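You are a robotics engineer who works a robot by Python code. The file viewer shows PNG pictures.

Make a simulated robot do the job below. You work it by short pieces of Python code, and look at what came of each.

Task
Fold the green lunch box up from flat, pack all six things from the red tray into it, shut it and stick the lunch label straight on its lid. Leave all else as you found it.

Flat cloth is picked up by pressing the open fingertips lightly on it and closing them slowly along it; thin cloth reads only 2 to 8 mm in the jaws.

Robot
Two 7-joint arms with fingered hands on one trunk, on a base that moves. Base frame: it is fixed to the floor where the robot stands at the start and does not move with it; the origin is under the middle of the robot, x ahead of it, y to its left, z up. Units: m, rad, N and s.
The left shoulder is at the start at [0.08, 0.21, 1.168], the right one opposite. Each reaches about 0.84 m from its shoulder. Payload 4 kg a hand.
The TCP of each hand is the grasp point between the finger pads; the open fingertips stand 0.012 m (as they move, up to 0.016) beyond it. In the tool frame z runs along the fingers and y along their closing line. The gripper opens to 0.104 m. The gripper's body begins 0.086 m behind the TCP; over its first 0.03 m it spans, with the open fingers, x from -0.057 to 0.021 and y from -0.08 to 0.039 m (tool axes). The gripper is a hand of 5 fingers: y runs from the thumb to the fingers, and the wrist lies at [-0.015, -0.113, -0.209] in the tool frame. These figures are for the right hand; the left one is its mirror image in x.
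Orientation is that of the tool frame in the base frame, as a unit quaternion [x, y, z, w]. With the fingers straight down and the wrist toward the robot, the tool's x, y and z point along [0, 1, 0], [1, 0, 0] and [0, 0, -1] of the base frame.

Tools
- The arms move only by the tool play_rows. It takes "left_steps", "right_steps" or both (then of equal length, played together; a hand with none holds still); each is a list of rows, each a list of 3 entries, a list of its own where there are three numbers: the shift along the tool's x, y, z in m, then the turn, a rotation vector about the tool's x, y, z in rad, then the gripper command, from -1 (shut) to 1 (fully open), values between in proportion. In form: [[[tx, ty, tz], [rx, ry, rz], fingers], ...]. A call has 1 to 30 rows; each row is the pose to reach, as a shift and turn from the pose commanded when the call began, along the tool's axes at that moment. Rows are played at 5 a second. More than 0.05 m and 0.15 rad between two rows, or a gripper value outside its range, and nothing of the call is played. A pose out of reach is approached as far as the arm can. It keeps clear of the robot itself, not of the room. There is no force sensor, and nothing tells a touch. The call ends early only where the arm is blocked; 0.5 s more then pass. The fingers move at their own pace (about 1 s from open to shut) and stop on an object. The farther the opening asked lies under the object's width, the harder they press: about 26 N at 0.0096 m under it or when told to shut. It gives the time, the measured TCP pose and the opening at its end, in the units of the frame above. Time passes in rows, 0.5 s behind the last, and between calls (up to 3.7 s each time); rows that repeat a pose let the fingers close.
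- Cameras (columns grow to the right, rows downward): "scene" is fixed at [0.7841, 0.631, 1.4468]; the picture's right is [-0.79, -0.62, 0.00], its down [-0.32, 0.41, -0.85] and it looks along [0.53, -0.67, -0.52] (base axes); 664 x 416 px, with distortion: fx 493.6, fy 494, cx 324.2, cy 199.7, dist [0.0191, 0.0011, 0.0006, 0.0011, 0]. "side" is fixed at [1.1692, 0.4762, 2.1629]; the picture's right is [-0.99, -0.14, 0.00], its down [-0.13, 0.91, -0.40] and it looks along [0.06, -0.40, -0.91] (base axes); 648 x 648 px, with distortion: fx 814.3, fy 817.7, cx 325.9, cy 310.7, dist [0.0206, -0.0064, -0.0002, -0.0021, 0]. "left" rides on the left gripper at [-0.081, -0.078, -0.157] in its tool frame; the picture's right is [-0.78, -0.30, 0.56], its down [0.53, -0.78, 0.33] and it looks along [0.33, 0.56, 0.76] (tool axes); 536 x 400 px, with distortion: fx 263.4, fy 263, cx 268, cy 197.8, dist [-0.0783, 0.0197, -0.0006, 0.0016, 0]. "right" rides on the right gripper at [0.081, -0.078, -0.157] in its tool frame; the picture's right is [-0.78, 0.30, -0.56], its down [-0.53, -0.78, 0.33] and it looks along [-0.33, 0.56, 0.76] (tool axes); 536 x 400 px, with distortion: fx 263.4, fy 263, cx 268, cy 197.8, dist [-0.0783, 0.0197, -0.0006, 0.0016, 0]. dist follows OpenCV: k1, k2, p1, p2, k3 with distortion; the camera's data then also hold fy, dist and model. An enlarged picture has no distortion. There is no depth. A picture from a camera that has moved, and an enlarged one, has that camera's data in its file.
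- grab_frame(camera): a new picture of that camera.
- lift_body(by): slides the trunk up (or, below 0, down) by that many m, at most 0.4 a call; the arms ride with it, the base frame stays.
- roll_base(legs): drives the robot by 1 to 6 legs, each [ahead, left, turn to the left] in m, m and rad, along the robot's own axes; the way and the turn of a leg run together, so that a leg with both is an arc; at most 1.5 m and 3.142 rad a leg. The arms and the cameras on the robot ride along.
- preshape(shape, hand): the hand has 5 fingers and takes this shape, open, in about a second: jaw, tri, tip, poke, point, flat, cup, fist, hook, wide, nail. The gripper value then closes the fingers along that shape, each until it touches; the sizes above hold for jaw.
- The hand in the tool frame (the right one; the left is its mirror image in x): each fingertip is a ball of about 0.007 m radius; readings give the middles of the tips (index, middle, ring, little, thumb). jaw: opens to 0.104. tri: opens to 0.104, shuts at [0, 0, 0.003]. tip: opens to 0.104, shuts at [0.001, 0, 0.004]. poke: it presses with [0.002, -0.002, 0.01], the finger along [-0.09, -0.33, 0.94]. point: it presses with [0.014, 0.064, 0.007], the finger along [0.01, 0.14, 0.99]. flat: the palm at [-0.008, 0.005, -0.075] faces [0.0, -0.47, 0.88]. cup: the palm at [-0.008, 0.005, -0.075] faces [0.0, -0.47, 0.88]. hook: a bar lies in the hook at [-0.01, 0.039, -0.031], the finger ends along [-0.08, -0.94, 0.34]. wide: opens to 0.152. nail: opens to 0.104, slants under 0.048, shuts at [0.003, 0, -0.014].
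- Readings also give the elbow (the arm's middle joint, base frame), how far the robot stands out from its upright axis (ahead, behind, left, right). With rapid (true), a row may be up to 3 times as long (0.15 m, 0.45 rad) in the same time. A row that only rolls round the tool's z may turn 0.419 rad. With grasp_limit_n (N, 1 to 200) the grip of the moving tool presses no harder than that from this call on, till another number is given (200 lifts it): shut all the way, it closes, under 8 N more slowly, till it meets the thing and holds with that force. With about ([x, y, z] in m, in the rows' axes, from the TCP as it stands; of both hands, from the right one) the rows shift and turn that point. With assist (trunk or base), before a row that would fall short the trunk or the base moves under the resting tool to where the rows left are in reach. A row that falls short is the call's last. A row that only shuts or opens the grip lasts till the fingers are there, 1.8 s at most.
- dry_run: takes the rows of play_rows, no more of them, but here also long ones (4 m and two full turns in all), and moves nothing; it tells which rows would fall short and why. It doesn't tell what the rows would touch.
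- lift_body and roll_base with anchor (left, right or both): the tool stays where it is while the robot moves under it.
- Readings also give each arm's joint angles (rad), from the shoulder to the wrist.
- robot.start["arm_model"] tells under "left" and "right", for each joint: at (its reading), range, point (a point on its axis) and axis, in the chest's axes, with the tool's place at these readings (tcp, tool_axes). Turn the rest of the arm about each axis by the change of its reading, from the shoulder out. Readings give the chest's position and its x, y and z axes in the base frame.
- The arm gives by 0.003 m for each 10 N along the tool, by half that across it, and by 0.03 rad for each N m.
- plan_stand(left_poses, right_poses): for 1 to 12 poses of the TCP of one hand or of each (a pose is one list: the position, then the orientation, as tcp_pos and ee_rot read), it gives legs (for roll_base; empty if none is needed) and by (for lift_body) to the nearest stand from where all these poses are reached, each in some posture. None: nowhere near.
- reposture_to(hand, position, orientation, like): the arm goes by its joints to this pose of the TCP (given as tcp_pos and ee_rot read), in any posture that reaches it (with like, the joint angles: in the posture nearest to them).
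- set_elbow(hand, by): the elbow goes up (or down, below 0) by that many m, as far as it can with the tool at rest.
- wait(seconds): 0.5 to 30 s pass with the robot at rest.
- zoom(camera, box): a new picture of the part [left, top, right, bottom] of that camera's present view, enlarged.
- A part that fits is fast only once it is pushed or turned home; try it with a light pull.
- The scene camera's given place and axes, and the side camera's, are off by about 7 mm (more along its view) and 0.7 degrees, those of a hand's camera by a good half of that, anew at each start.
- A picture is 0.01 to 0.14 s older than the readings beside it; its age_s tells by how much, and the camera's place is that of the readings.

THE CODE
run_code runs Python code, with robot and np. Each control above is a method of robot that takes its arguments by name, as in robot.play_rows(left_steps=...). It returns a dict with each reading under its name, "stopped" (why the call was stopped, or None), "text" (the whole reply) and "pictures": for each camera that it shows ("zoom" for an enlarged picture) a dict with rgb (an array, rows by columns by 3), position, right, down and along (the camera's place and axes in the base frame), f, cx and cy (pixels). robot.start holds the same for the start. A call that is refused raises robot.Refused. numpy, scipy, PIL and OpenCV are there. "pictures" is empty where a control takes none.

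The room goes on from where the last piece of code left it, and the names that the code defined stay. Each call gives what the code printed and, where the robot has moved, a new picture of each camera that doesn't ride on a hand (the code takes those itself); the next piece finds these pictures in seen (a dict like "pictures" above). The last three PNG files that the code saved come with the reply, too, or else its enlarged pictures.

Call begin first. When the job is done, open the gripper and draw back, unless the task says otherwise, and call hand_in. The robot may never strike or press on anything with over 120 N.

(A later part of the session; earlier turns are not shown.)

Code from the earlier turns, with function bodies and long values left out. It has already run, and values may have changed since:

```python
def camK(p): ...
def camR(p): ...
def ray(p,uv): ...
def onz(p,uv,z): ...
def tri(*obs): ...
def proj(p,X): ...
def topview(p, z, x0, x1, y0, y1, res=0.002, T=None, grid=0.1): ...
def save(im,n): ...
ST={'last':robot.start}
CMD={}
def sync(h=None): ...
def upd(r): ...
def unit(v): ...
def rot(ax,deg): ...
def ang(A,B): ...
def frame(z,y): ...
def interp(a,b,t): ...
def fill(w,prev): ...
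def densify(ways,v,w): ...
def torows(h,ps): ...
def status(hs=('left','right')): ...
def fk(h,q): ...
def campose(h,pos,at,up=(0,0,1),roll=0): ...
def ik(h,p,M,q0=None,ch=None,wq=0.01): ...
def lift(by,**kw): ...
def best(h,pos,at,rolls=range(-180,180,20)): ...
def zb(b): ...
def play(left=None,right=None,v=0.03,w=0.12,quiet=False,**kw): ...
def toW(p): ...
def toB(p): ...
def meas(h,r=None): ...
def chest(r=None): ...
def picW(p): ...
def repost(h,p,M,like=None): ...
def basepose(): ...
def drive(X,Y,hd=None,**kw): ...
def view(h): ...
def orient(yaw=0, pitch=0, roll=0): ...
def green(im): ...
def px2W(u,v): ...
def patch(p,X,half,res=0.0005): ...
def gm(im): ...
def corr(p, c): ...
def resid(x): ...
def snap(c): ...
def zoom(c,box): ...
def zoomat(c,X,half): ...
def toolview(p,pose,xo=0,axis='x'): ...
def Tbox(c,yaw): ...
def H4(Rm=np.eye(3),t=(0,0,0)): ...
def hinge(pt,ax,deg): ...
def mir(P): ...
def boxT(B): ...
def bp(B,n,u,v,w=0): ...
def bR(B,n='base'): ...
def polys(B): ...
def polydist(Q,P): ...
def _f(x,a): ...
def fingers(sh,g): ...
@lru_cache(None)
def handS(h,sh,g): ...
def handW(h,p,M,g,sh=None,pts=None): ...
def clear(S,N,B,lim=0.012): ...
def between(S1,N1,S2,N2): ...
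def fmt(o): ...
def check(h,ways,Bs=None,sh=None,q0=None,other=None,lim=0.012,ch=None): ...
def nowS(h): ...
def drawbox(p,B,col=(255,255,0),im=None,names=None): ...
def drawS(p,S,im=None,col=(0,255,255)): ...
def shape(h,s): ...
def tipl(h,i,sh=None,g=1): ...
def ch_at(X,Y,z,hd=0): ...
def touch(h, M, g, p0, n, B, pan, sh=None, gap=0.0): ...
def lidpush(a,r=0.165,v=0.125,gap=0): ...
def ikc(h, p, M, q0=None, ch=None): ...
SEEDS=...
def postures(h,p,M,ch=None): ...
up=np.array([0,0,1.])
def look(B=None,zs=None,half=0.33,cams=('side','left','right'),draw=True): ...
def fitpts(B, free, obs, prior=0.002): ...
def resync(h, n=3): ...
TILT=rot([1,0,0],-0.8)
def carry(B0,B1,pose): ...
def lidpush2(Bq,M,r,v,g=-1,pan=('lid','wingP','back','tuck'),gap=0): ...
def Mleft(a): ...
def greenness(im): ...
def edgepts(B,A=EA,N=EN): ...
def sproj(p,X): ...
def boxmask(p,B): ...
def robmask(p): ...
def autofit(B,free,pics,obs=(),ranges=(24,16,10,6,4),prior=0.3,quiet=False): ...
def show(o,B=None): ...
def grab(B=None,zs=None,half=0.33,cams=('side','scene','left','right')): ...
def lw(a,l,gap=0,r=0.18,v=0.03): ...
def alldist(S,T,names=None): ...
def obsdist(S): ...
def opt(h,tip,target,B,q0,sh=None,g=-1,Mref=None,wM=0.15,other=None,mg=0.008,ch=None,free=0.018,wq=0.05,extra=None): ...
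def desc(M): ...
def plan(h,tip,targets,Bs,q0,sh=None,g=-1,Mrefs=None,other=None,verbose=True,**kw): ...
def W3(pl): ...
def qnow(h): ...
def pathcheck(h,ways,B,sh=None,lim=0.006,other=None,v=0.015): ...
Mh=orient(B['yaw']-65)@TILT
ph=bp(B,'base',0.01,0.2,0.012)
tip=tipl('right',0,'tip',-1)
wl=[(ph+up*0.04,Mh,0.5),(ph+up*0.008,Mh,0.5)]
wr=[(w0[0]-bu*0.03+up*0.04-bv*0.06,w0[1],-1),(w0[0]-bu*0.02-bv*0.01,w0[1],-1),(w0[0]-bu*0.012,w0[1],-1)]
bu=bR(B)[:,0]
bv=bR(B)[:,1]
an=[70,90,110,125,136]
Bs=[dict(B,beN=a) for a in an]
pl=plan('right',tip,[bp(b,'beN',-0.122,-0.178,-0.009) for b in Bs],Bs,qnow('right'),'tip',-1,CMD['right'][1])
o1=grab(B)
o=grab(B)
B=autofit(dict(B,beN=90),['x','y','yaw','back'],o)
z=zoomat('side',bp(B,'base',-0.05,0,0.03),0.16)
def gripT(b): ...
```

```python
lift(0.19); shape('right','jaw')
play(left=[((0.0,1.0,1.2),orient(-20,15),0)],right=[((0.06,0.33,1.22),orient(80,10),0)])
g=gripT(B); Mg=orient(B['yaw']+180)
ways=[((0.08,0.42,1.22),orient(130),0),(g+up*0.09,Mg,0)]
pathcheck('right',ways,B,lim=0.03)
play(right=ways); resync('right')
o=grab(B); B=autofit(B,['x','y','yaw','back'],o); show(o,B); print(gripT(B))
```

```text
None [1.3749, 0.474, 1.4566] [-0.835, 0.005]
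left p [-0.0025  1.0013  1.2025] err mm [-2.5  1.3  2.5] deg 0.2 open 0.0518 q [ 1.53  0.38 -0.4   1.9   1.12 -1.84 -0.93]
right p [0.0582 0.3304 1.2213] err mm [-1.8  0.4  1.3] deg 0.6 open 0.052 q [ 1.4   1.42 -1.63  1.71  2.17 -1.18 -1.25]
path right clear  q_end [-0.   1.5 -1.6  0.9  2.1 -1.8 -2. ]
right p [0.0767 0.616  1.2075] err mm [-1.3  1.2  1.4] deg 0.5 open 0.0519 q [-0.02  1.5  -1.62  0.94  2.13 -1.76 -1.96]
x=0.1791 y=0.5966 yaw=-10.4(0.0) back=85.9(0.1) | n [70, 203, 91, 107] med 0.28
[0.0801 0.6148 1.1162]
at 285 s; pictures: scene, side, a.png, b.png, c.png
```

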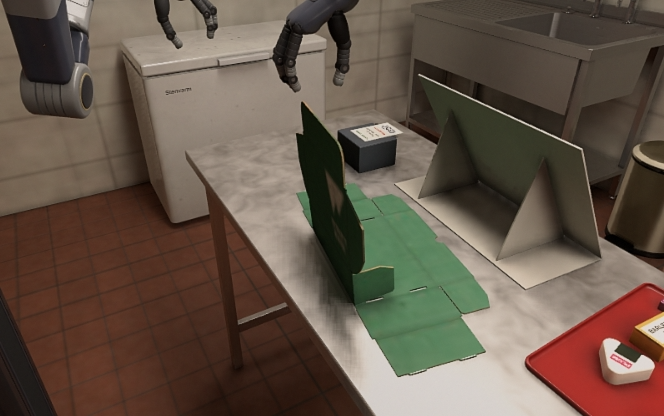

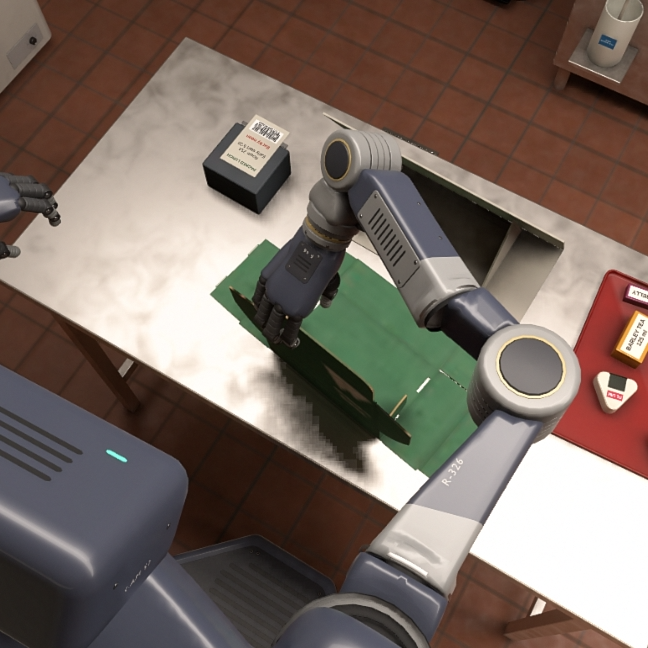

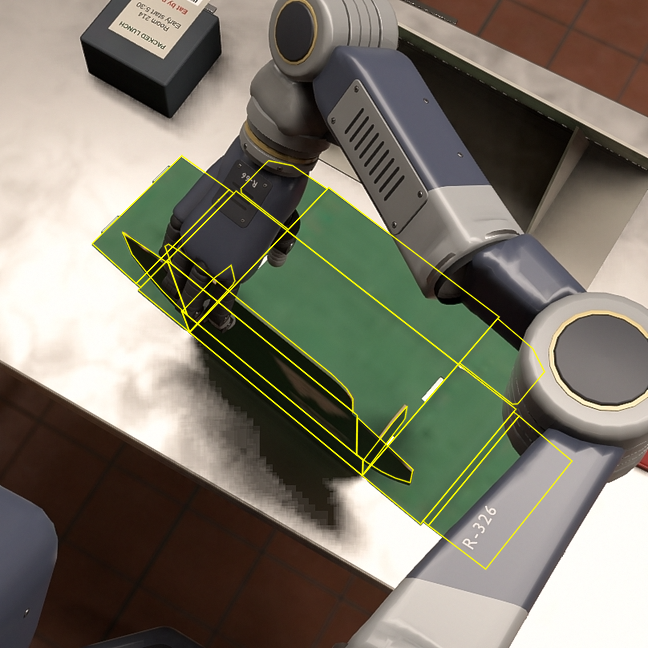

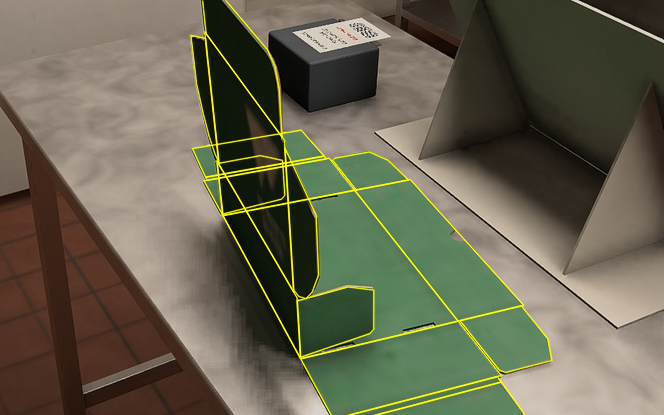

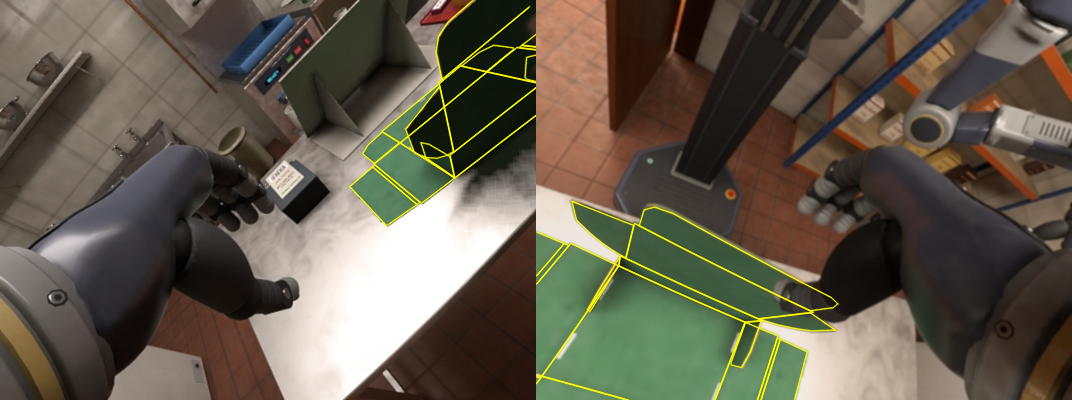

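```python
g=gripT(B)+bu*0.001; Mg=orient(B['yaw']+180)
play(right=[(g+up*0.05,Mg,-0.2),(g,Mg,-0.2)],v=0.015)
play(right=[(None,None,-0.6),(None,None,-0.8),(None,None,-1),(None,None,-1),(None,None,-1)],grasp_limit_n=20); print(ST['last']['right_fingertips'])
play(right=[(g+up*0.03,Mg,-1)],v=0.008)
o=grab(B); B1=autofit(dict(B,dz=0.02,pitch=4),['x','y','yaw','dz','pitch','roll','back','lid'],o); show(o,B1)
```

```text
right p [0.0819 0.613  1.117 ] err mm [ 0.8 -1.6  0.8] deg 0.2 open 0.0422 q [-0.06  1.36 -1.7   0.83  2.06 -1.65 -2.1 ]
right p [0.0821 0.6128 1.1168] err mm [ 1.  -1.7  0.6] deg 0.2 open 0.0 q [-0.06  1.36 -1.7   0.83  2.06 -1.65 -2.1 ]
[[0.0058, 0.0068, 0.0035], [-0.0104, 0.0049, 0.0037], [-0.0279, 0.0037, -0.0005], [-0.0421, 0.0014, -0.013], [0.001, -0.0062, 0.003]]
right p [0.0821 0.612  1.1467] err mm [ 1.  -2.6  0.5] deg 0.2 open 0.0 q [-0.04  1.4  -1.66  0.87  2.07 -1.69 -2.05]
x=0.1636 y=0.5865 yaw=-18.5(0.0) dz=0.0179 pitch=7.5(0.1) roll=0.2(0.1) back=81.0(0.3) lid=1.0(0.5) | n [100, 183, 79, 88] med 0.59
at 292 s; pictures: scene, side, a.png, b.png, c.png
```

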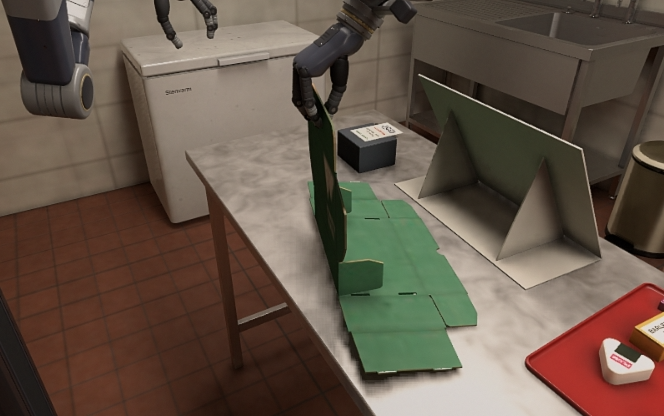

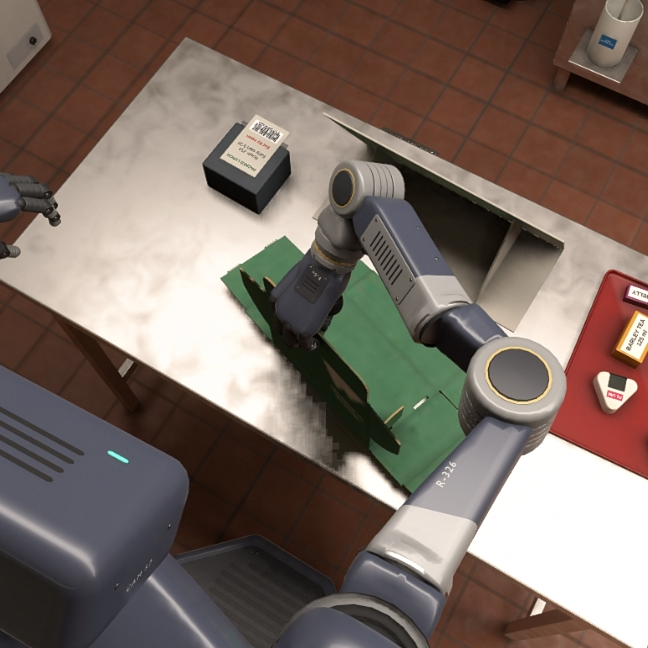

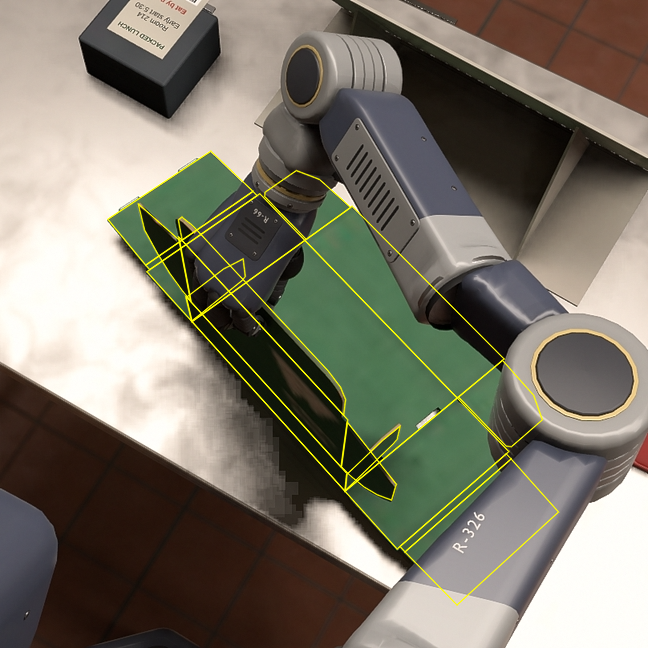

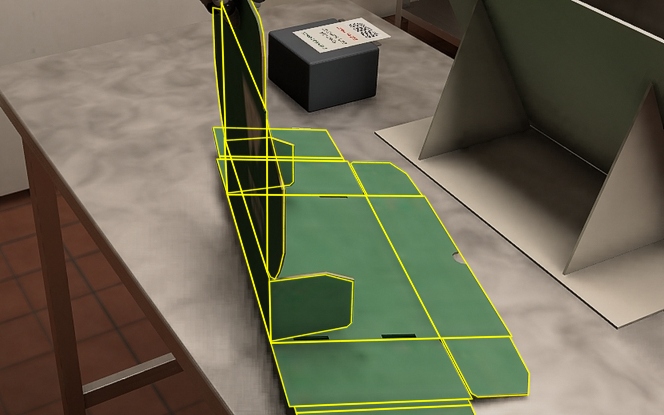

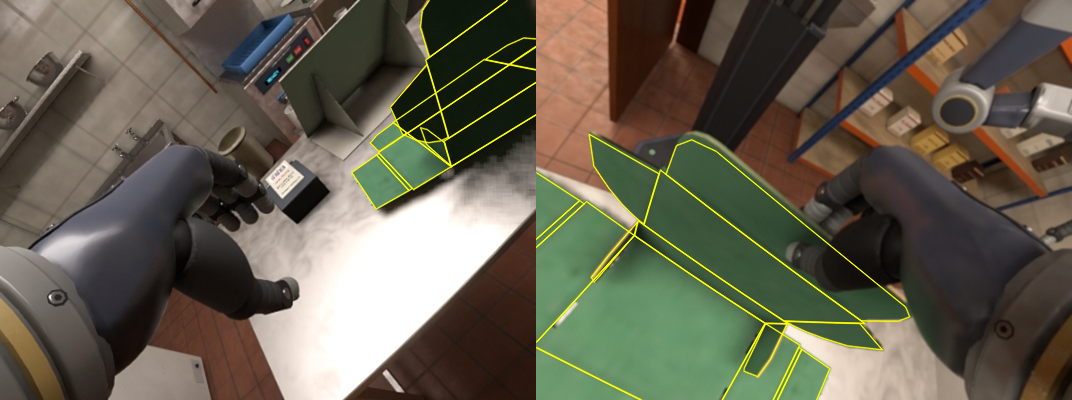

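```python
play(right=[(g+up*0.085-np.array([0.03,0,0]),Mg,-1)],v=0.008); upd(robot.wait(seconds=1))
o=grab(B1); B2=autofit(dict(B1,x=B1['x']-0.05,dz=0.06,pitch=16),['x','y','yaw','dz','pitch','roll','back','lid'],o,ranges=(40,30,20,10,6,4)); show(o,B2); print(min(P[:,2].min() for P in polys(B2).values()))
```

```text
right p [0.0527 0.6105 1.2007] err mm [ 1.6 -4.1 -0.5] deg 0.2 open 0.0 q [ 0.04  1.48 -1.62  1.09  2.12 -1.7  -1.9 ]
x=0.1043 y=0.5975 yaw=-19.3(0.0) dz=0.0547 pitch=21.4(0.1) roll=1.0(0.1) back=75.0(0.2) lid=-2.0(0.3) | n [128, 196, 71, 110] med 0.27
0.8495674774050754
at 295 s; pictures: scene, side, a.png, b.png, c.png
```

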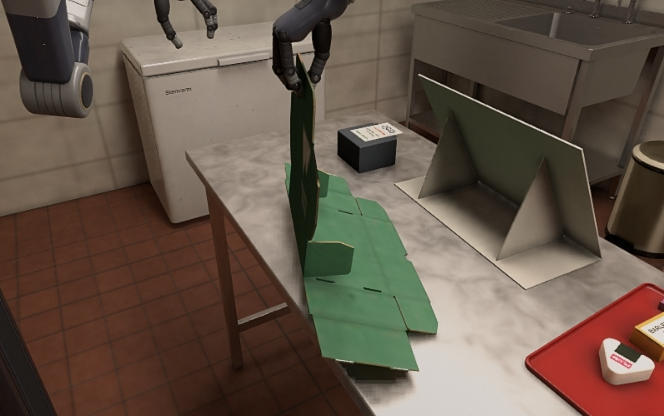

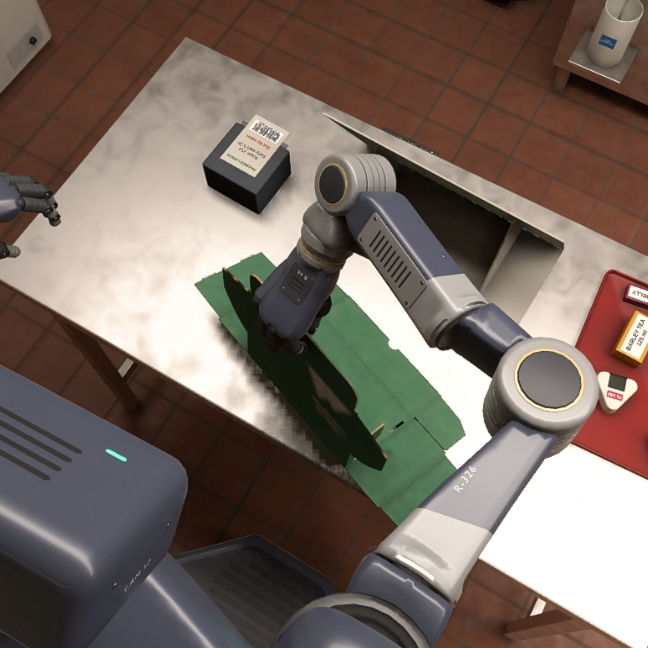

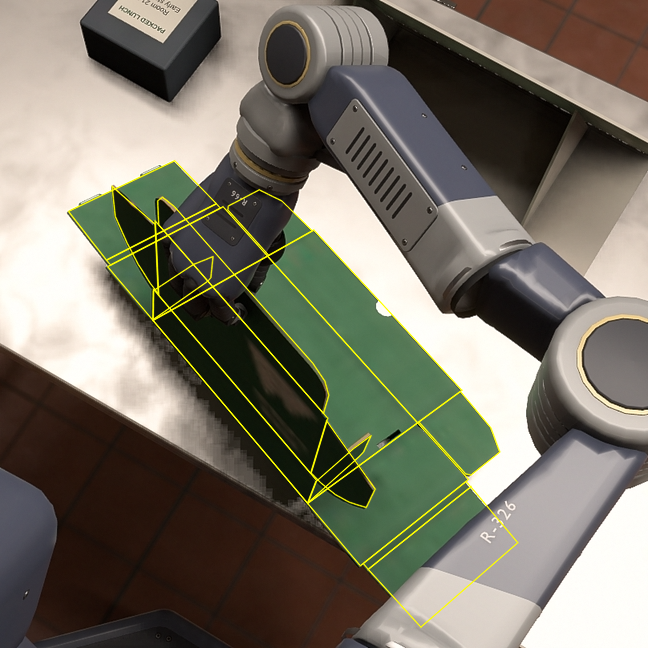

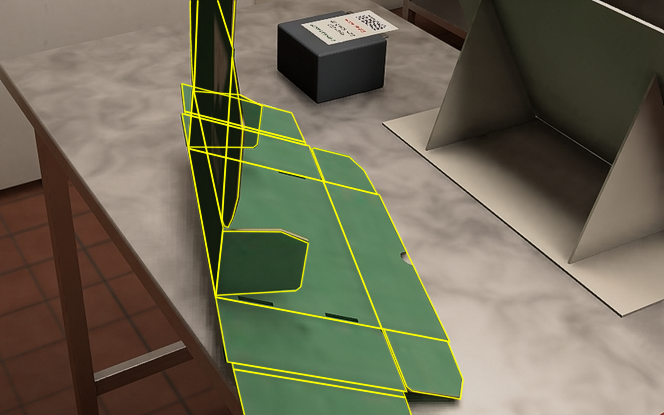

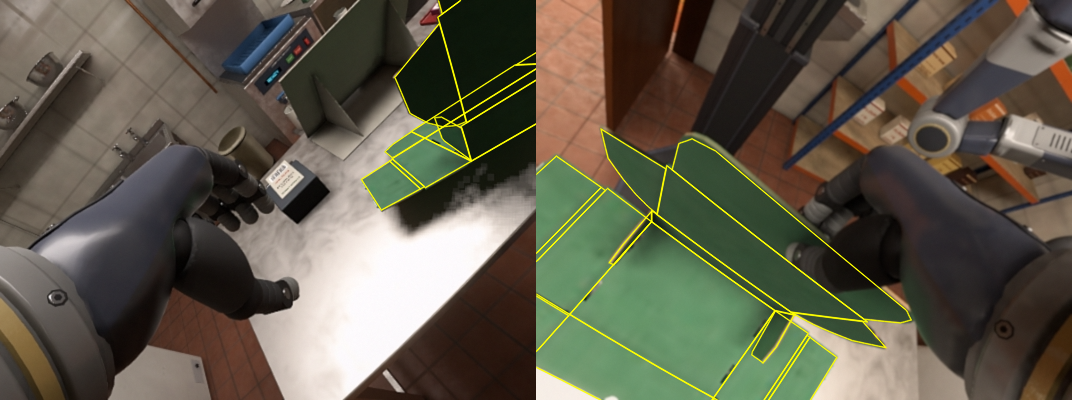

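```python
fe=bp(B2,'front',0.1515,0); u2=rot([0,0,1],B2['yaw'])[:,0]
p1=fe-u2*0.238; p1[2]=g[2]+0.018
M1=rot(np.cross(up,u2),2)@Mg
play(right=[(p1,M1,-1)],v=0.008)
o=grab(B2); B3=autofit(dict(B2,x=fe[0]-0.151*u2[0],y=fe[1]-0.151*u2[1],dz=0.012,pitch=4.5,back=83,lid=0,roll=0),['x','y','yaw','dz','pitch','roll','back','lid'],o)
Bp=[dict(B3,x=x_,y=y_,yaw=w_) for x_,y_,w_ in [(0.08,0.61,-35),(0.06,0.63,-55),(0.055,0.64,-75),(0.055,0.64,-95)]]
hold=(CMD['right'][0],CMD['right'][1])
print([round(max(P[:,0].max() for P in polys(b).values()),3) for b in Bp])
play(right=[carry(B3,b,hold) for b in Bp],v=0.01,w=0.06)
o=grab(Bp[-1]); B4=autofit(Bp[-1],['x','y','yaw','dz','pitch','roll','back','lid'],o,ranges=(40,30,20,10,6,4)); show(o,B4)
```

```text
right p [0.0146 0.6271 1.1329] err mm [ 1.8 -2.4 -1.3] deg 0.4 open 0.0 q [ 0.02  1.34 -1.69  1.13  2.07 -1.55 -1.9 ]
x=0.0989 y=0.5977 yaw=-19.7(0.0) dz=0.0092 pitch=4.3(0.1) roll=0.2(0.1) back=84.7(0.3) lid=-1.5(0.3) | n [79, 186, 79, 103] med 0.69
[np.float64(0.3), np.float64(0.325), np.float64(0.338), np.float64(0.333)]
right p [0.0658 0.7306 1.1339] err mm [ 1.8 -0.8 -0.3] deg 0.3 open 0.0 q [ 0.08  1.43 -1.83  1.35  1.82 -0.66 -0.55]
x=0.0601 y=0.6416 yaw=-97.9(0.0) dz=0.0115 pitch=3.5(0.1) roll=0.9(0.0) back=87.5(0.2) lid=-3.4(0.3) | n [121, 199, 101, 104] med 0.75
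at 303 s; pictures: scene, side, a.png, b.png, c.png
```

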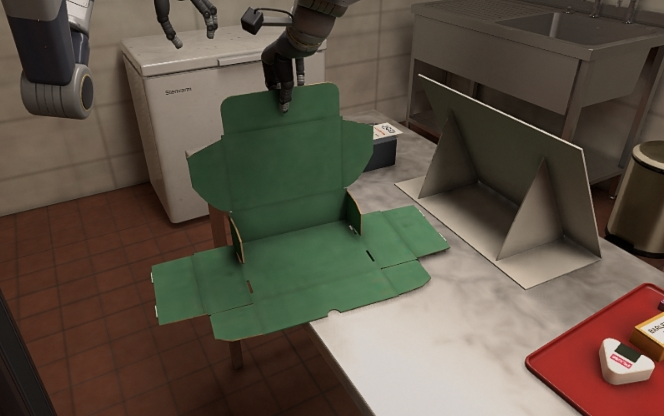

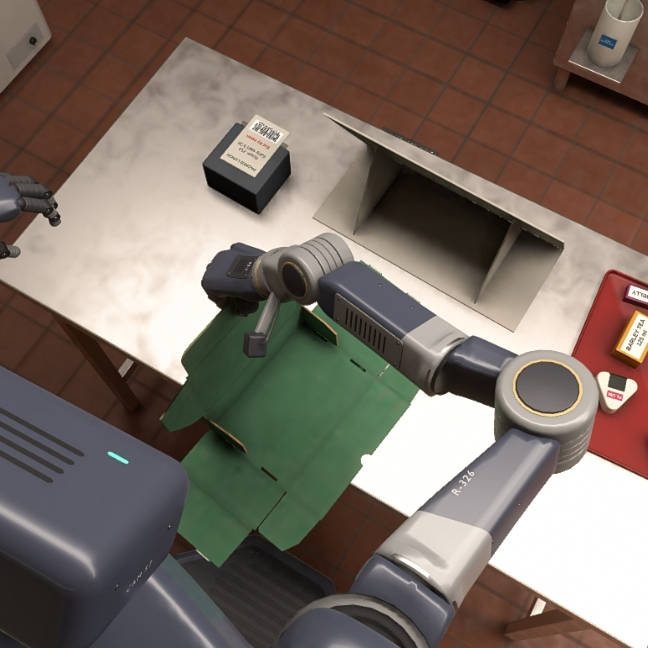

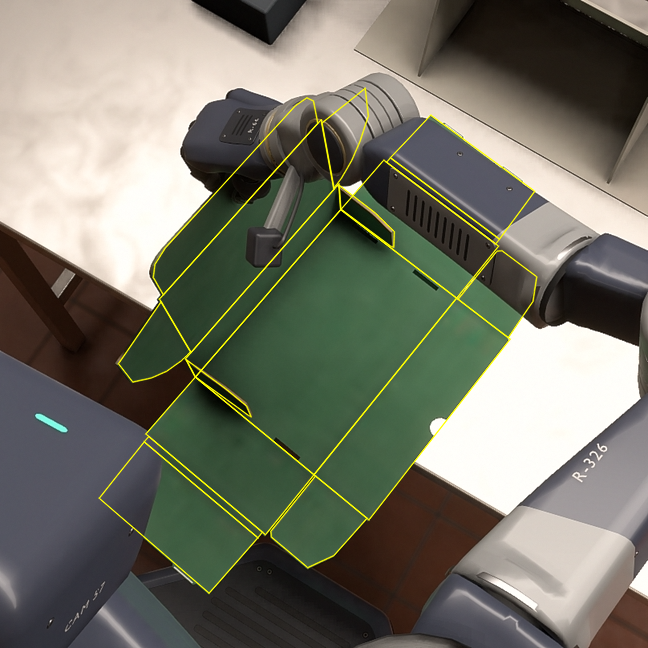

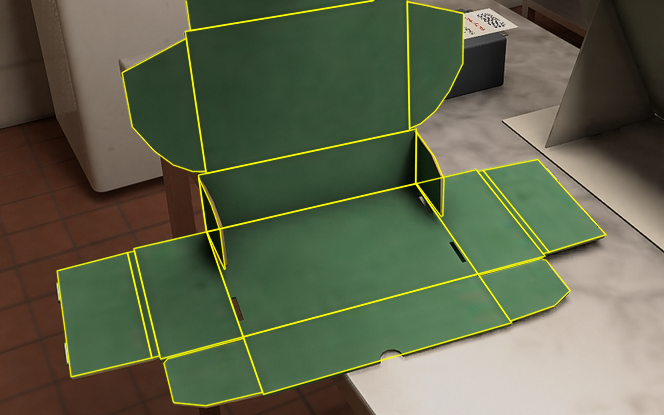

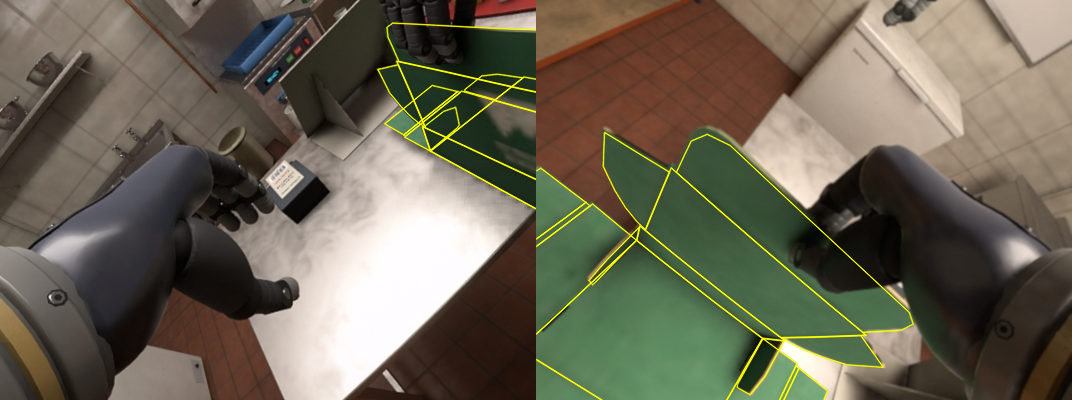

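```python
Bp=[dict(B4,x=x_,y=y_,yaw=w_,dz=B4['dz']-d_) for x_,y_,w_,d_ in [(0.055,0.64,-120,0.002),(0.05,0.635,-140,0.005),(0.048,0.63,-160,0.008),(0.045,0.62,-180,0.009)]]
hold=(CMD['right'][0],CMD['right'][1])
print([round(max(P[:,0].max() for P in polys(b).values()),3) for b in Bp])
play(right=[carry(B4,b,hold) for b in Bp],v=0.01,w=0.06)
o=grab(Bp[-1]); B5=autofit(Bp[-1],['x','y','yaw','dz','pitch','roll','back','lid'],o,ranges=(40,30,20,10,6,4)); show(o,B5)
```

```text
[np.float64(0.328), np.float64(0.281), np.float64(0.21), np.float64(0.133)]
right p [0.1342 0.626  1.1249] err mm [-0.2 -2.4 -0.3] deg 0.5 open 0.0 q [ 0.14  1.48 -1.97  1.64  0.69 -1.12  1.65]
x=0.0419 y=0.6168 yaw=-177.3(0.0) dz=0.0063 pitch=1.2(0.2) roll=0.9(0.1) back=88.0(0.3) lid=-2.2(0.5) | n [77, 165, 92, 34] med 0.28
at 308 s; pictures: scene, side, a.png, b.png, c.png
```

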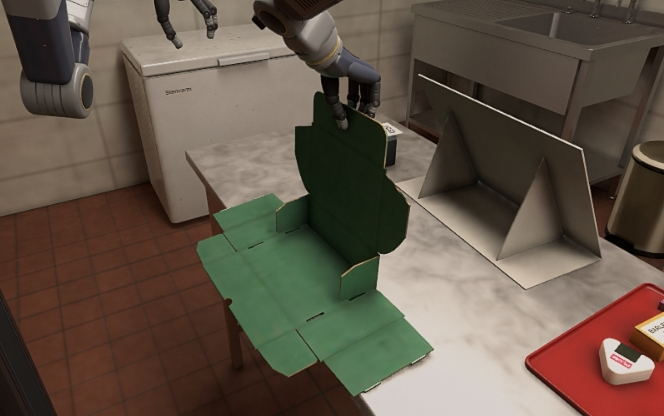

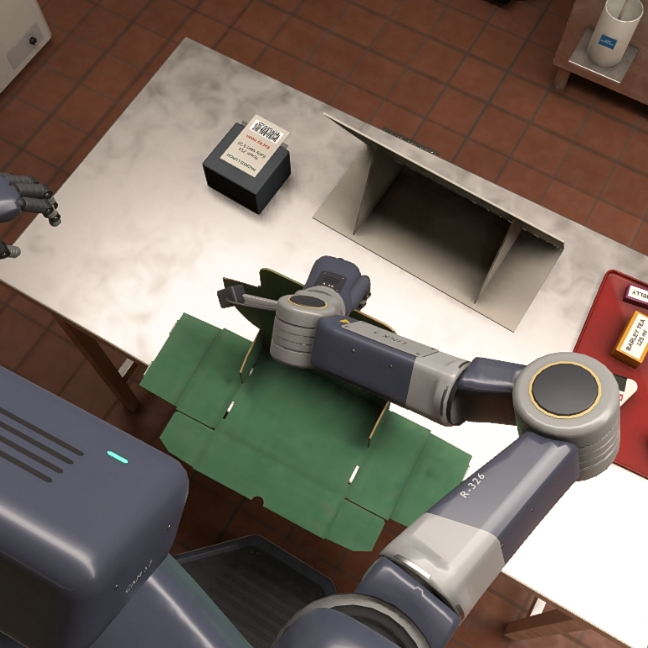

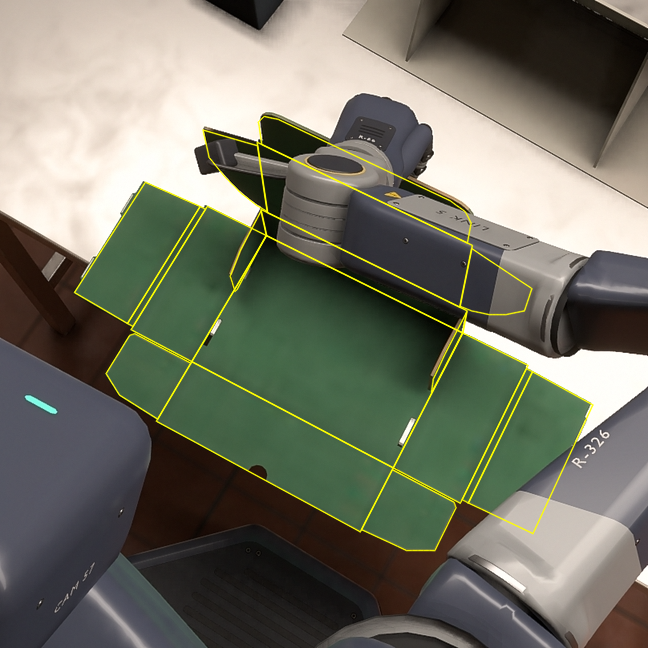

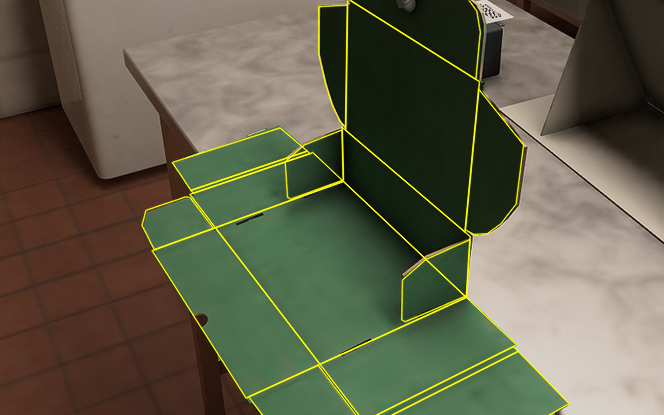

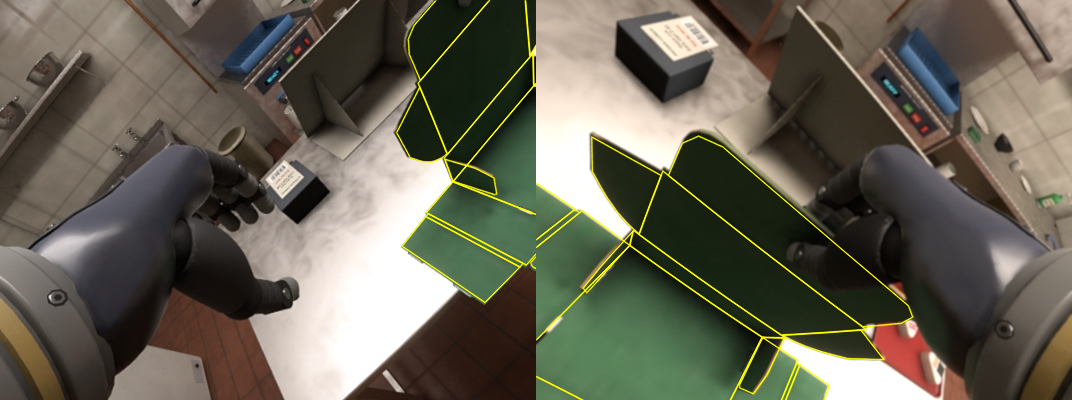

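```python
hold=(CMD['right'][0],CMD['right'][1])
b=dict(B5,x=0.048,y=0.617,yaw=-181)
w=carry(B5,b,hold)
play(right=[w,(w[0]-up*0.009,w[1])],v=0.005)
play(right=[(None,None,-0.7),(None,None,-0.3),(None,None,0)],grasp_limit_n=200)
play(right=[(CMD['right'][0]+up*0.07,None),((0.03,0.40,1.2),orient(40,10))],v=0.02)
o=grab(b); B=autofit(dict(b,dz=0,pitch=0,roll=0,back=84),['x','y','yaw','back','lid'],o); show(o,B)
```

```text
right p [0.1435 0.6198 1.1169] err mm [ 2.4 -2.9  0.7] deg 0.4 open 0.0 q [ 0.14  1.46 -1.97  1.61  0.68 -1.15  1.68]
right p [0.1434 0.6201 1.1173] err mm [ 2.3 -2.6  1.1] deg 0.4 open 0.051 q [ 0.14  1.46 -1.97  1.61  0.68 -1.15  1.68]
right p [0.0307 0.3986 1.1984] err mm [ 0.7 -1.4 -1.6] deg 0.2 open 0.0513 q [ 1.5   1.52 -1.94  2.26  1.12 -0.51  0.22]
x=0.0477 y=0.6208 yaw=-180.8(0.0) back=87.8(0.3) lid=-0.5(0.4) | n [98, 129, 94, 175] med 0.74
at 317 s; pictures: scene, side, a.png, b.png, c.png
```

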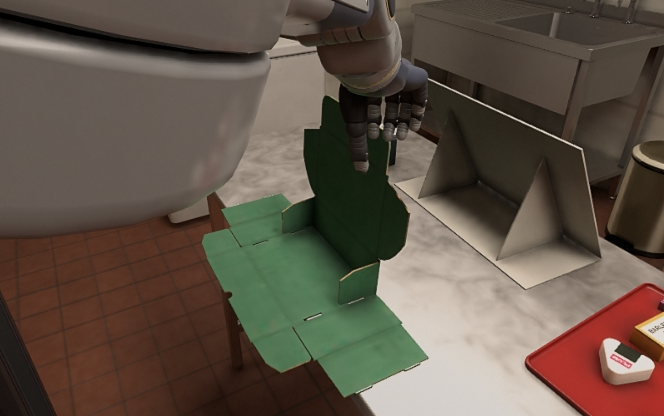

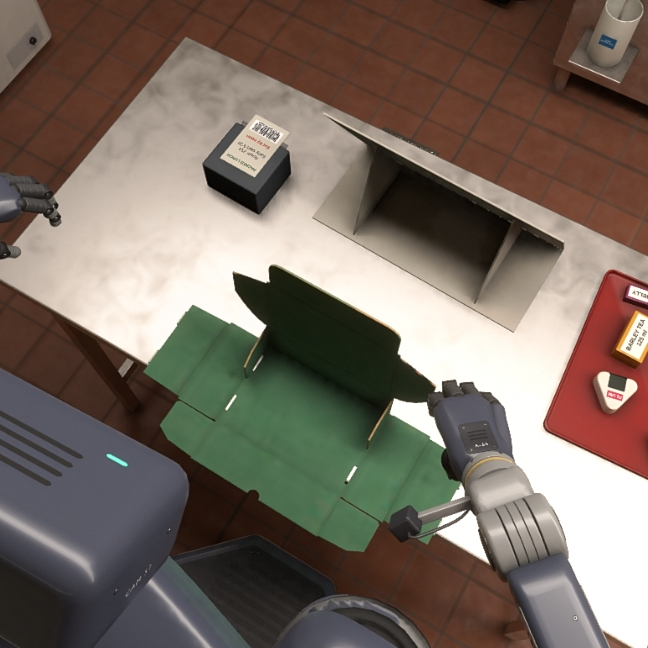

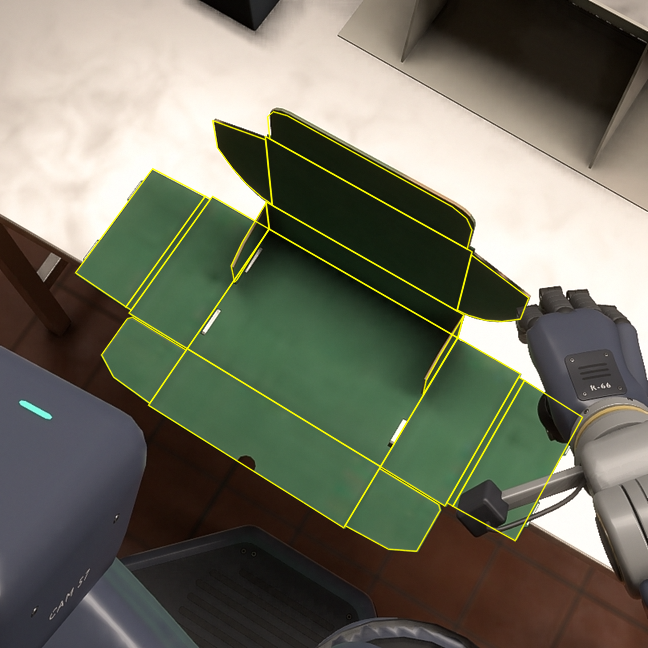

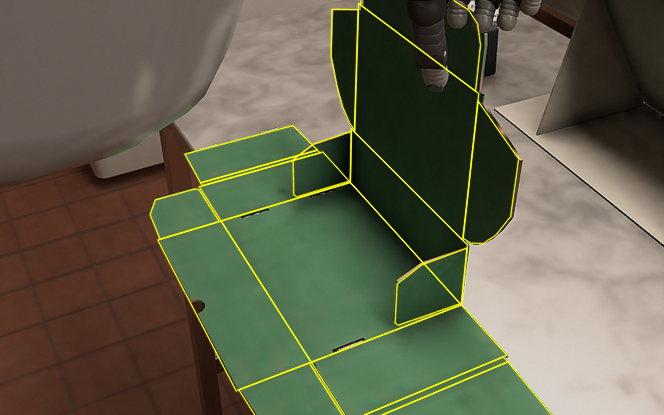

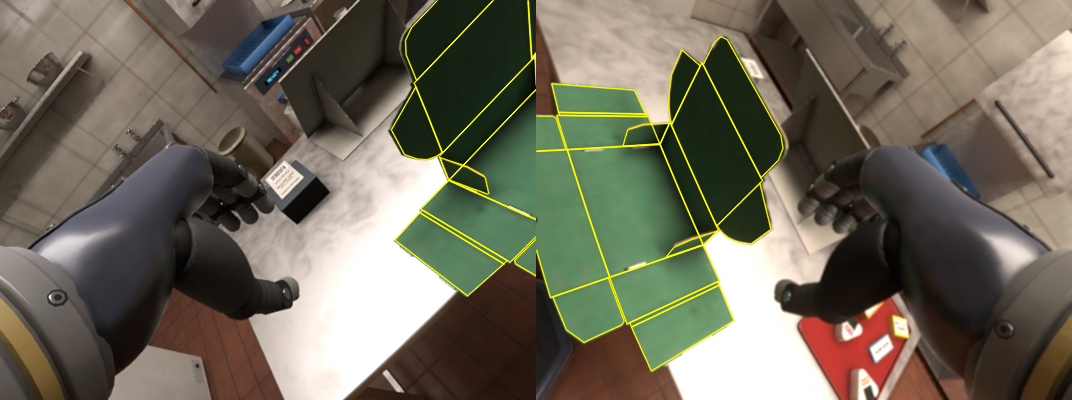

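```python
B['lid']=0
drive(-0.48,0.62,0); lift(-0.2)
bu=bR(B)[:,0]; bv=bR(B)[:,1]
Mh=orient(78)@TILT; ph=bp(B,'base',0.0,0.025,0.012)
qh=ikc('right',ph,Mh)[0]
res=check('right',[(ph,Mh,1)]*2,[B,dict(B,front=135)],'jaw',q0=qh,lim=0.025); SR=res[0][:2]
an=[0,20,45,70,90,112,134]; Bs=[dict(B,front=a) for a in an]
tip=tipl('left',0,'tip',-1)
pl=plan('left',tip,[bp(b,'front',0.139,-0.03,-0.010) for b in Bs],Bs,np.array([0.8,-0.3,0.2,1.3,1.6,-1.6,-0.6]),'tip',-1,rot([0,0,1],60)@frame([0,-1,0.15],[1,0,0]),other=SR)
```

```text
None [] [-0.4818  0.6172  0.1138]
None [1.4674, 0.5843, 1.2613] [-0.638, 0.202]
0 [0.047 0.596 0.864] q [ 0.41  0.85 -1.17  1.14  1.27 -1.12 -0.9 ]  base:middle2+2 back:little1+20 lid:little0+22 table:middle2+4 
1 [0.047 0.596 0.864] q [ 0.41  0.85 -1.17  1.14  1.27 -1.12 -0.9 ]  base:middle2+2 front:thumb1+8 back:little1+20 lid:little0+22 table:middle2+4 
0 z[ 0.84 -0.52  0.19] y[0.52 0.85 0.02] q [ 1.3 -0.7 -0.5  0.9  2.3 -1.3 -1.5] c0.00 front:index2+1 ('index2', 'index2', 132)
1 z[ 0.82 -0.53  0.23] y[0.53 0.85 0.05] q [ 1.2 -0.7 -0.6  1.   2.4 -1.3 -1.5] c0.00 front:index2+1 ('index2', 'index2', 130)
2 z[ 0.8  -0.54  0.26] y[0.54 0.84 0.08] q [ 1.2 -0.7 -0.6  1.1  2.4 -1.2 -1.5] c0.00 front:index2+1 ('index2', 'index0', 117)
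3 z[ 0.79 -0.55  0.28] y[0.55 0.83 0.09] q [ 1.2 -0.7 -0.7  1.1  2.4 -1.2 -1.5] c0.00 front:index2+1 ('index2', 'index0', 96)
4 z[ 0.82 -0.51  0.26] y[0.49 0.86 0.15] q [ 1.3 -0.7 -0.7  1.1  2.4 -1.2 -1.6] c0.00 front:index2+1 ('index2', 'index0', 75)
5 z[ 0.89 -0.46  0.02] y[0.4  0.8  0.45] q [ 1.3 -0.7 -0.8  1.1  2.4 -1.1 -2. ] c0.00 front:index2+1 ('index2', 'index0', 53)
6 z[ 0.83 -0.47 -0.3 ] y[0.56 0.67 0.48] q [ 1.2 -0.7 -0.8  1.4  2.4 -0.6 -2.1] c0.00 front:thumb2-1 ('index2', 'index0', 33)
at 322 s; pictures: scene, side
```

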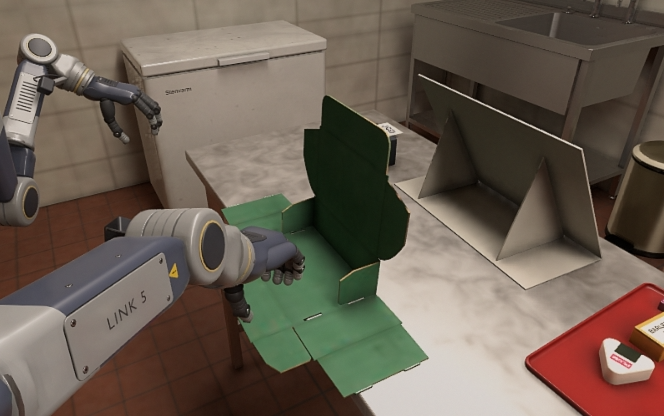

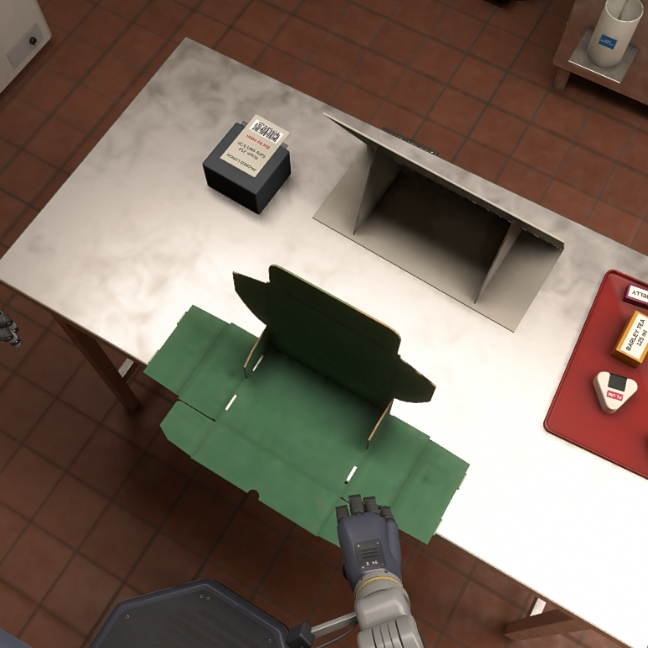

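```python
def hs(yaw,pitch): return rot([0,0,1],yaw)@rot([0,1,0],pitch)@frame([1,0,0],[0,1,0])
refs=[rot([0,1,0],np.interp(a,[0,70,134],[-10,0,45]))@hs(-60,0) for a in an]
pl=plan('left',tip,[bp(b,'front',0.139,-0.04,-0.010) for b in Bs],Bs,np.array([0.3,-0.3,0.3,1.3,1.6,-1.6,-0.6]),'tip',-1,refs,other=SR)
c,C=chest()
for w in pl: print((c+fk('left',w[3])[2]@C.T)[[3,5]].round(2).tolist())
```

```text
0 z[ 0.5  -0.83  0.25] y[0.85 0.52 0.02] q [ 1.1 -0.4 -0.5  1.   2.1 -1.3 -1. ] c0.00 front:index2+1 ('index1', 'index2', 131)
1 z[ 0.53 -0.82  0.23] y[0.83 0.56 0.06] q [ 1.  -0.5 -0.5  1.1  2.1 -1.2 -1.1] c0.00 front:index1+1 ('middle0', 'index2', 128)
2 z[ 0.56 -0.81  0.17] y[0.81 0.58 0.06] q [ 1.  -0.6 -0.5  1.3  2.  -1.1 -1. ] c0.00 front:index1+0 ('index2', 'index1', 117)
3 z[ 0.65 -0.76  0.08] y[ 0.76  0.65 -0.05] q [ 1.  -0.7 -0.5  1.5  2.  -0.8 -0.9] c0.00 front:index2+1 ('index2', 'index0', 97)
4 z[ 0.71 -0.7  -0.08] y[ 0.68  0.71 -0.18] q [ 0.8 -0.7 -0.6  1.7  2.  -0.4 -0.8] c0.00 front:index2+1 ('index2', 'index0', 77)
5 z[ 0.76 -0.61 -0.22] y[ 0.57  0.79 -0.24] q [ 0.8 -0.7 -0.8  1.7  2.   0.1 -0.9] c0.00 front:index2+1 ('index2', 'index0', 54)
6 z[ 0.75 -0.53 -0.4 ] y[ 0.45  0.85 -0.28] q [ 0.9 -0.6 -1.1  1.8  2.1  0.5 -1. ] c0.00 front:index2+1 ('index2', 'index0', 34)
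[[-0.48, 0.71, 1.0], [-0.3, 0.77, 0.77]]
[[-0.49, 0.69, 1.01], [-0.3, 0.77, 0.79]]
[[-0.5, 0.68, 1.02], [-0.3, 0.76, 0.82]]
[[-0.53, 0.66, 1.04], [-0.29, 0.74, 0.87]]
[[-0.55, 0.69, 1.04], [-0.28, 0.72, 0.93]]
[[-0.55, 0.7, 1.03], [-0.26, 0.7, 0.97]]
[[-0.52, 0.71, 1.01], [-0.22, 0.67, 1.0]]
at 322 s; pictures: none, as the robot has not moved
```

```python
def selfx(ch):
    c,C=ch
    def ex(p,M,S,N):
        m=np.isin(N,['fore','elbow','cam']); Q=(S[m,:3]-c)@C; out=[]
        for b in (np.array([[-0.22,-0.06],[-0.085,0.085],[-1.5,0.3]]),np.array([[-0.15,0.13],[-0.13,0.13],[-0.13,0.2]])):
            d=np.linalg.norm(np.maximum(np.maximum(b[:,0]-Q,Q-b[:,1]),0),axis=1)-S[m,3]; out.append(np.maximum(0.07-d,0)*10)
        return np.concatenate(out)
    return ex
for X,Y,z,hd in [(-0.58,0.70,1.18,15),(-0.56,0.72,1.18,28),(-0.55,0.62,1.15,25)]:
    ch=ch_at(X,Y,z,hd); print(X,Y,z,hd); r=ikc('right',ph,Mh,qh,ch); print(np.round(r[0],2),r[1],r[4],r[3][3])
    pl=plan('left',tip,[bp(b,'front',0.139,-0.04,-0.010) for b in Bs[::2]],Bs[::2],np.array([0.0,0.0,0.0,1.3,1.6,-1.3,-0.6]),'tip',-1,refs[::2],other=SR,ch=ch,extra=selfx(ch))
```

```text
-0.58 0.7 1.18 15
[ 0.82  1.09 -1.14  1.03  1.51 -1.31 -1.07] 4.984028620503688e-06 0.6924617846812069 [-0.2375  0.3638  1.0346]
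0 z[ 0.29 -0.92  0.26] y[0.95 0.32 0.04] q [-1.4  0.5  1.7  0.9  1.7 -1.1 -0.8] c0.00 front:index2+1 ('middle0', 'index2', 124)
1 z[ 0.34 -0.83  0.43] y[0.91 0.41 0.06] q [-1.4  0.5  1.5  0.9  2.  -1.1 -0.9] c0.00 front:index1+0 ('middle0', 'index2', 106)
2 z[ 0.55 -0.4   0.73] y[ 0.69 -0.28 -0.67] q [-1.4  0.3  1.   1.1  2.3 -0.5  0.4] c0.03 front:index1+0 ('index2', 'index0', 77)
3 z[ 0.55 -0.29  0.78] y[ 0.47 -0.67 -0.58] q [-0.9  0.5  0.7  0.7  2.1 -0.9  0.9] c2.39 base:index0-9 front:middle1-10 table:index0-2 ('index2', 'index0', 34)
-0.56 0.72 1.18 28
[ 1.31  0.99 -1.18  1.3   1.48 -1.4  -1.06] 1.5059573077567806e-05 0.5550616678296332 [-0.2384  0.377   1.0105]
0 z[ 0.33 -0.9   0.28] y[0.93 0.37 0.08] q [-1.4  0.5  1.3  0.7  2.  -1.  -1. ] c0.00 front:index2+1 ('middle0', 'index2', 124)
1 z[ 0.36 -0.83  0.41] y[0.9  0.43 0.07] q [-1.4  0.5  1.1  0.7  2.3 -1.  -1.1] c0.00 front:index1+0 ('middle0', 'index1', 107)
2 z[ 0.63 -0.65  0.43] y[ 0.7   0.23 -0.68] q [-1.4  0.3  0.6  1.2  2.2 -0.   0.1] c0.01 front:index2+1 ('index2', 'index0', 77)
3 z[0.97 0.13 0.21] y[ 0.25 -0.65 -0.72] q [-1.3  0.5  0.3  1.1  2.4  0.4  1.3] c0.05 front:index1-0 ('index2', 'index0', 34)
-0.55 0.62 1.15 25
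[ 1.06  1.07 -1.24  1.38  1.46 -1.28 -0.76] 6.699385892739206e-06 0.7268964802466693 [-0.1901  0.2955  1.0018]
0 z[ 0.37 -0.9   0.23] y[ 0.92  0.38 -0.01] q [-0.9  0.1  0.3  1.2  2.4 -0.6 -0.7] c0.00 front:index2+1 ('middle0', 'index2', 128)
1 z[ 0.51 -0.84  0.18] y[ 0.86  0.5  -0.1 ] q [-0.9  0.   0.3  1.5  2.4 -0.2 -0.7] c0.00 front:index1+0 ('index1', 'index1', 117)
2 z[ 0.73 -0.68 -0.01] y[ 0.67  0.72 -0.18] q [-1.   0.1  0.2  1.6  2.3  0.4 -0.6] c0.00 front:index2+1 ('index2', 'index0', 77)
3 z[ 0.79 -0.5  -0.36] y[ 0.46  0.87 -0.19] q [-1.   0.4  0.1  1.5  2.4  0.9 -0.9] c0.01 front:index2+1 ('index2', 'index0', 34)
at 322 s; pictures: none, as the robot has not moved
```

```python
an=[0,20,45,70,90,112,134]; Bs=[dict(B,front=a) for a in an]
refs=[orient(np.interp(a,[0,90],[-42,-30]),np.interp(a,[0,45,134],[38,28,0])) for a in an]
tip=tipl('left',2,'flat')
ch=chest()
pl=plan('left',tip,[bp(b,'front',0.139,-0.065,-0.010) for b in Bs],Bs,np.array([0.3,-0.3,0.0,2,0.5,-1.3,0]),'flat',1,refs,other=SR,extra=selfx(ch),free=0.04)
for w in pl: print((ch[0]+fk('left',w[3])[2]@ch[1].T)[[3,5]].round(2).tolist())
```

```text
0 z[ 0.47 -0.42 -0.77] y[ 0.55 -0.55  0.63] q [-0.  -0.5  0.2  1.5  1.8 -0.9 -2.2] c0.00 front:ring1-0 ('ring2', 'index2', 135)
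1 z[ 0.47 -0.39 -0.8 ] y[ 0.6  -0.52  0.61] q [-0.  -0.6  0.1  1.6  1.8 -0.8 -2.1] c0.00 front:ring2+1 ('ring2', 'index1', 133)
2 z[ 0.47 -0.34 -0.82] y[ 0.64 -0.5   0.58] q [-0.  -0.6  0.1  1.7  1.7 -0.6 -1.9] c0.00 front:ring2+1 ('ring2', 'index1', 121)
3 z[ 0.47 -0.28 -0.84] y[ 0.69 -0.48  0.54] q [-0.  -0.6  0.   1.8  1.5 -0.5 -1.7] c0.00 front:ring2+1 ('middle2', 'index0', 101)
4 z[ 0.43 -0.25 -0.86] y[ 0.72 -0.48  0.5 ] q [-0.  -0.6 -0.   1.9  1.2 -0.5 -1.4] c0.00 front:ring2+1 ('middle2', 'index0', 81)
5 z[ 0.37 -0.23 -0.9 ] y[ 0.73 -0.52  0.44] q [-0.  -0.5 -0.   1.9  0.9 -0.6 -1.1] c0.00 front:ring2+1 ('middle2', 'index0', 59)
6 z[ 0.26 -0.18 -0.95] y[ 0.77 -0.55  0.32] q [-0.  -0.3 -0.   1.9  0.7 -0.8 -0.8] c0.00 front:ring2+1 ('middle2', 'index0', 39)
[[-0.56, 0.83, 1.01], [-0.31, 0.87, 0.85]]
[[-0.58, 0.83, 1.02], [-0.32, 0.86, 0.88]]
[[-0.59, 0.83, 1.03], [-0.31, 0.84, 0.92]]
[[-0.59, 0.84, 1.03], [-0.3, 0.83, 0.94]]
[[-0.58, 0.83, 1.02], [-0.28, 0.82, 0.97]]
[[-0.55, 0.83, 1.0], [-0.25, 0.82, 0.98]]
[[-0.52, 0.83, 0.98], [-0.22, 0.82, 1.01]]
at 322 s; pictures: none, as the robot has not moved
```

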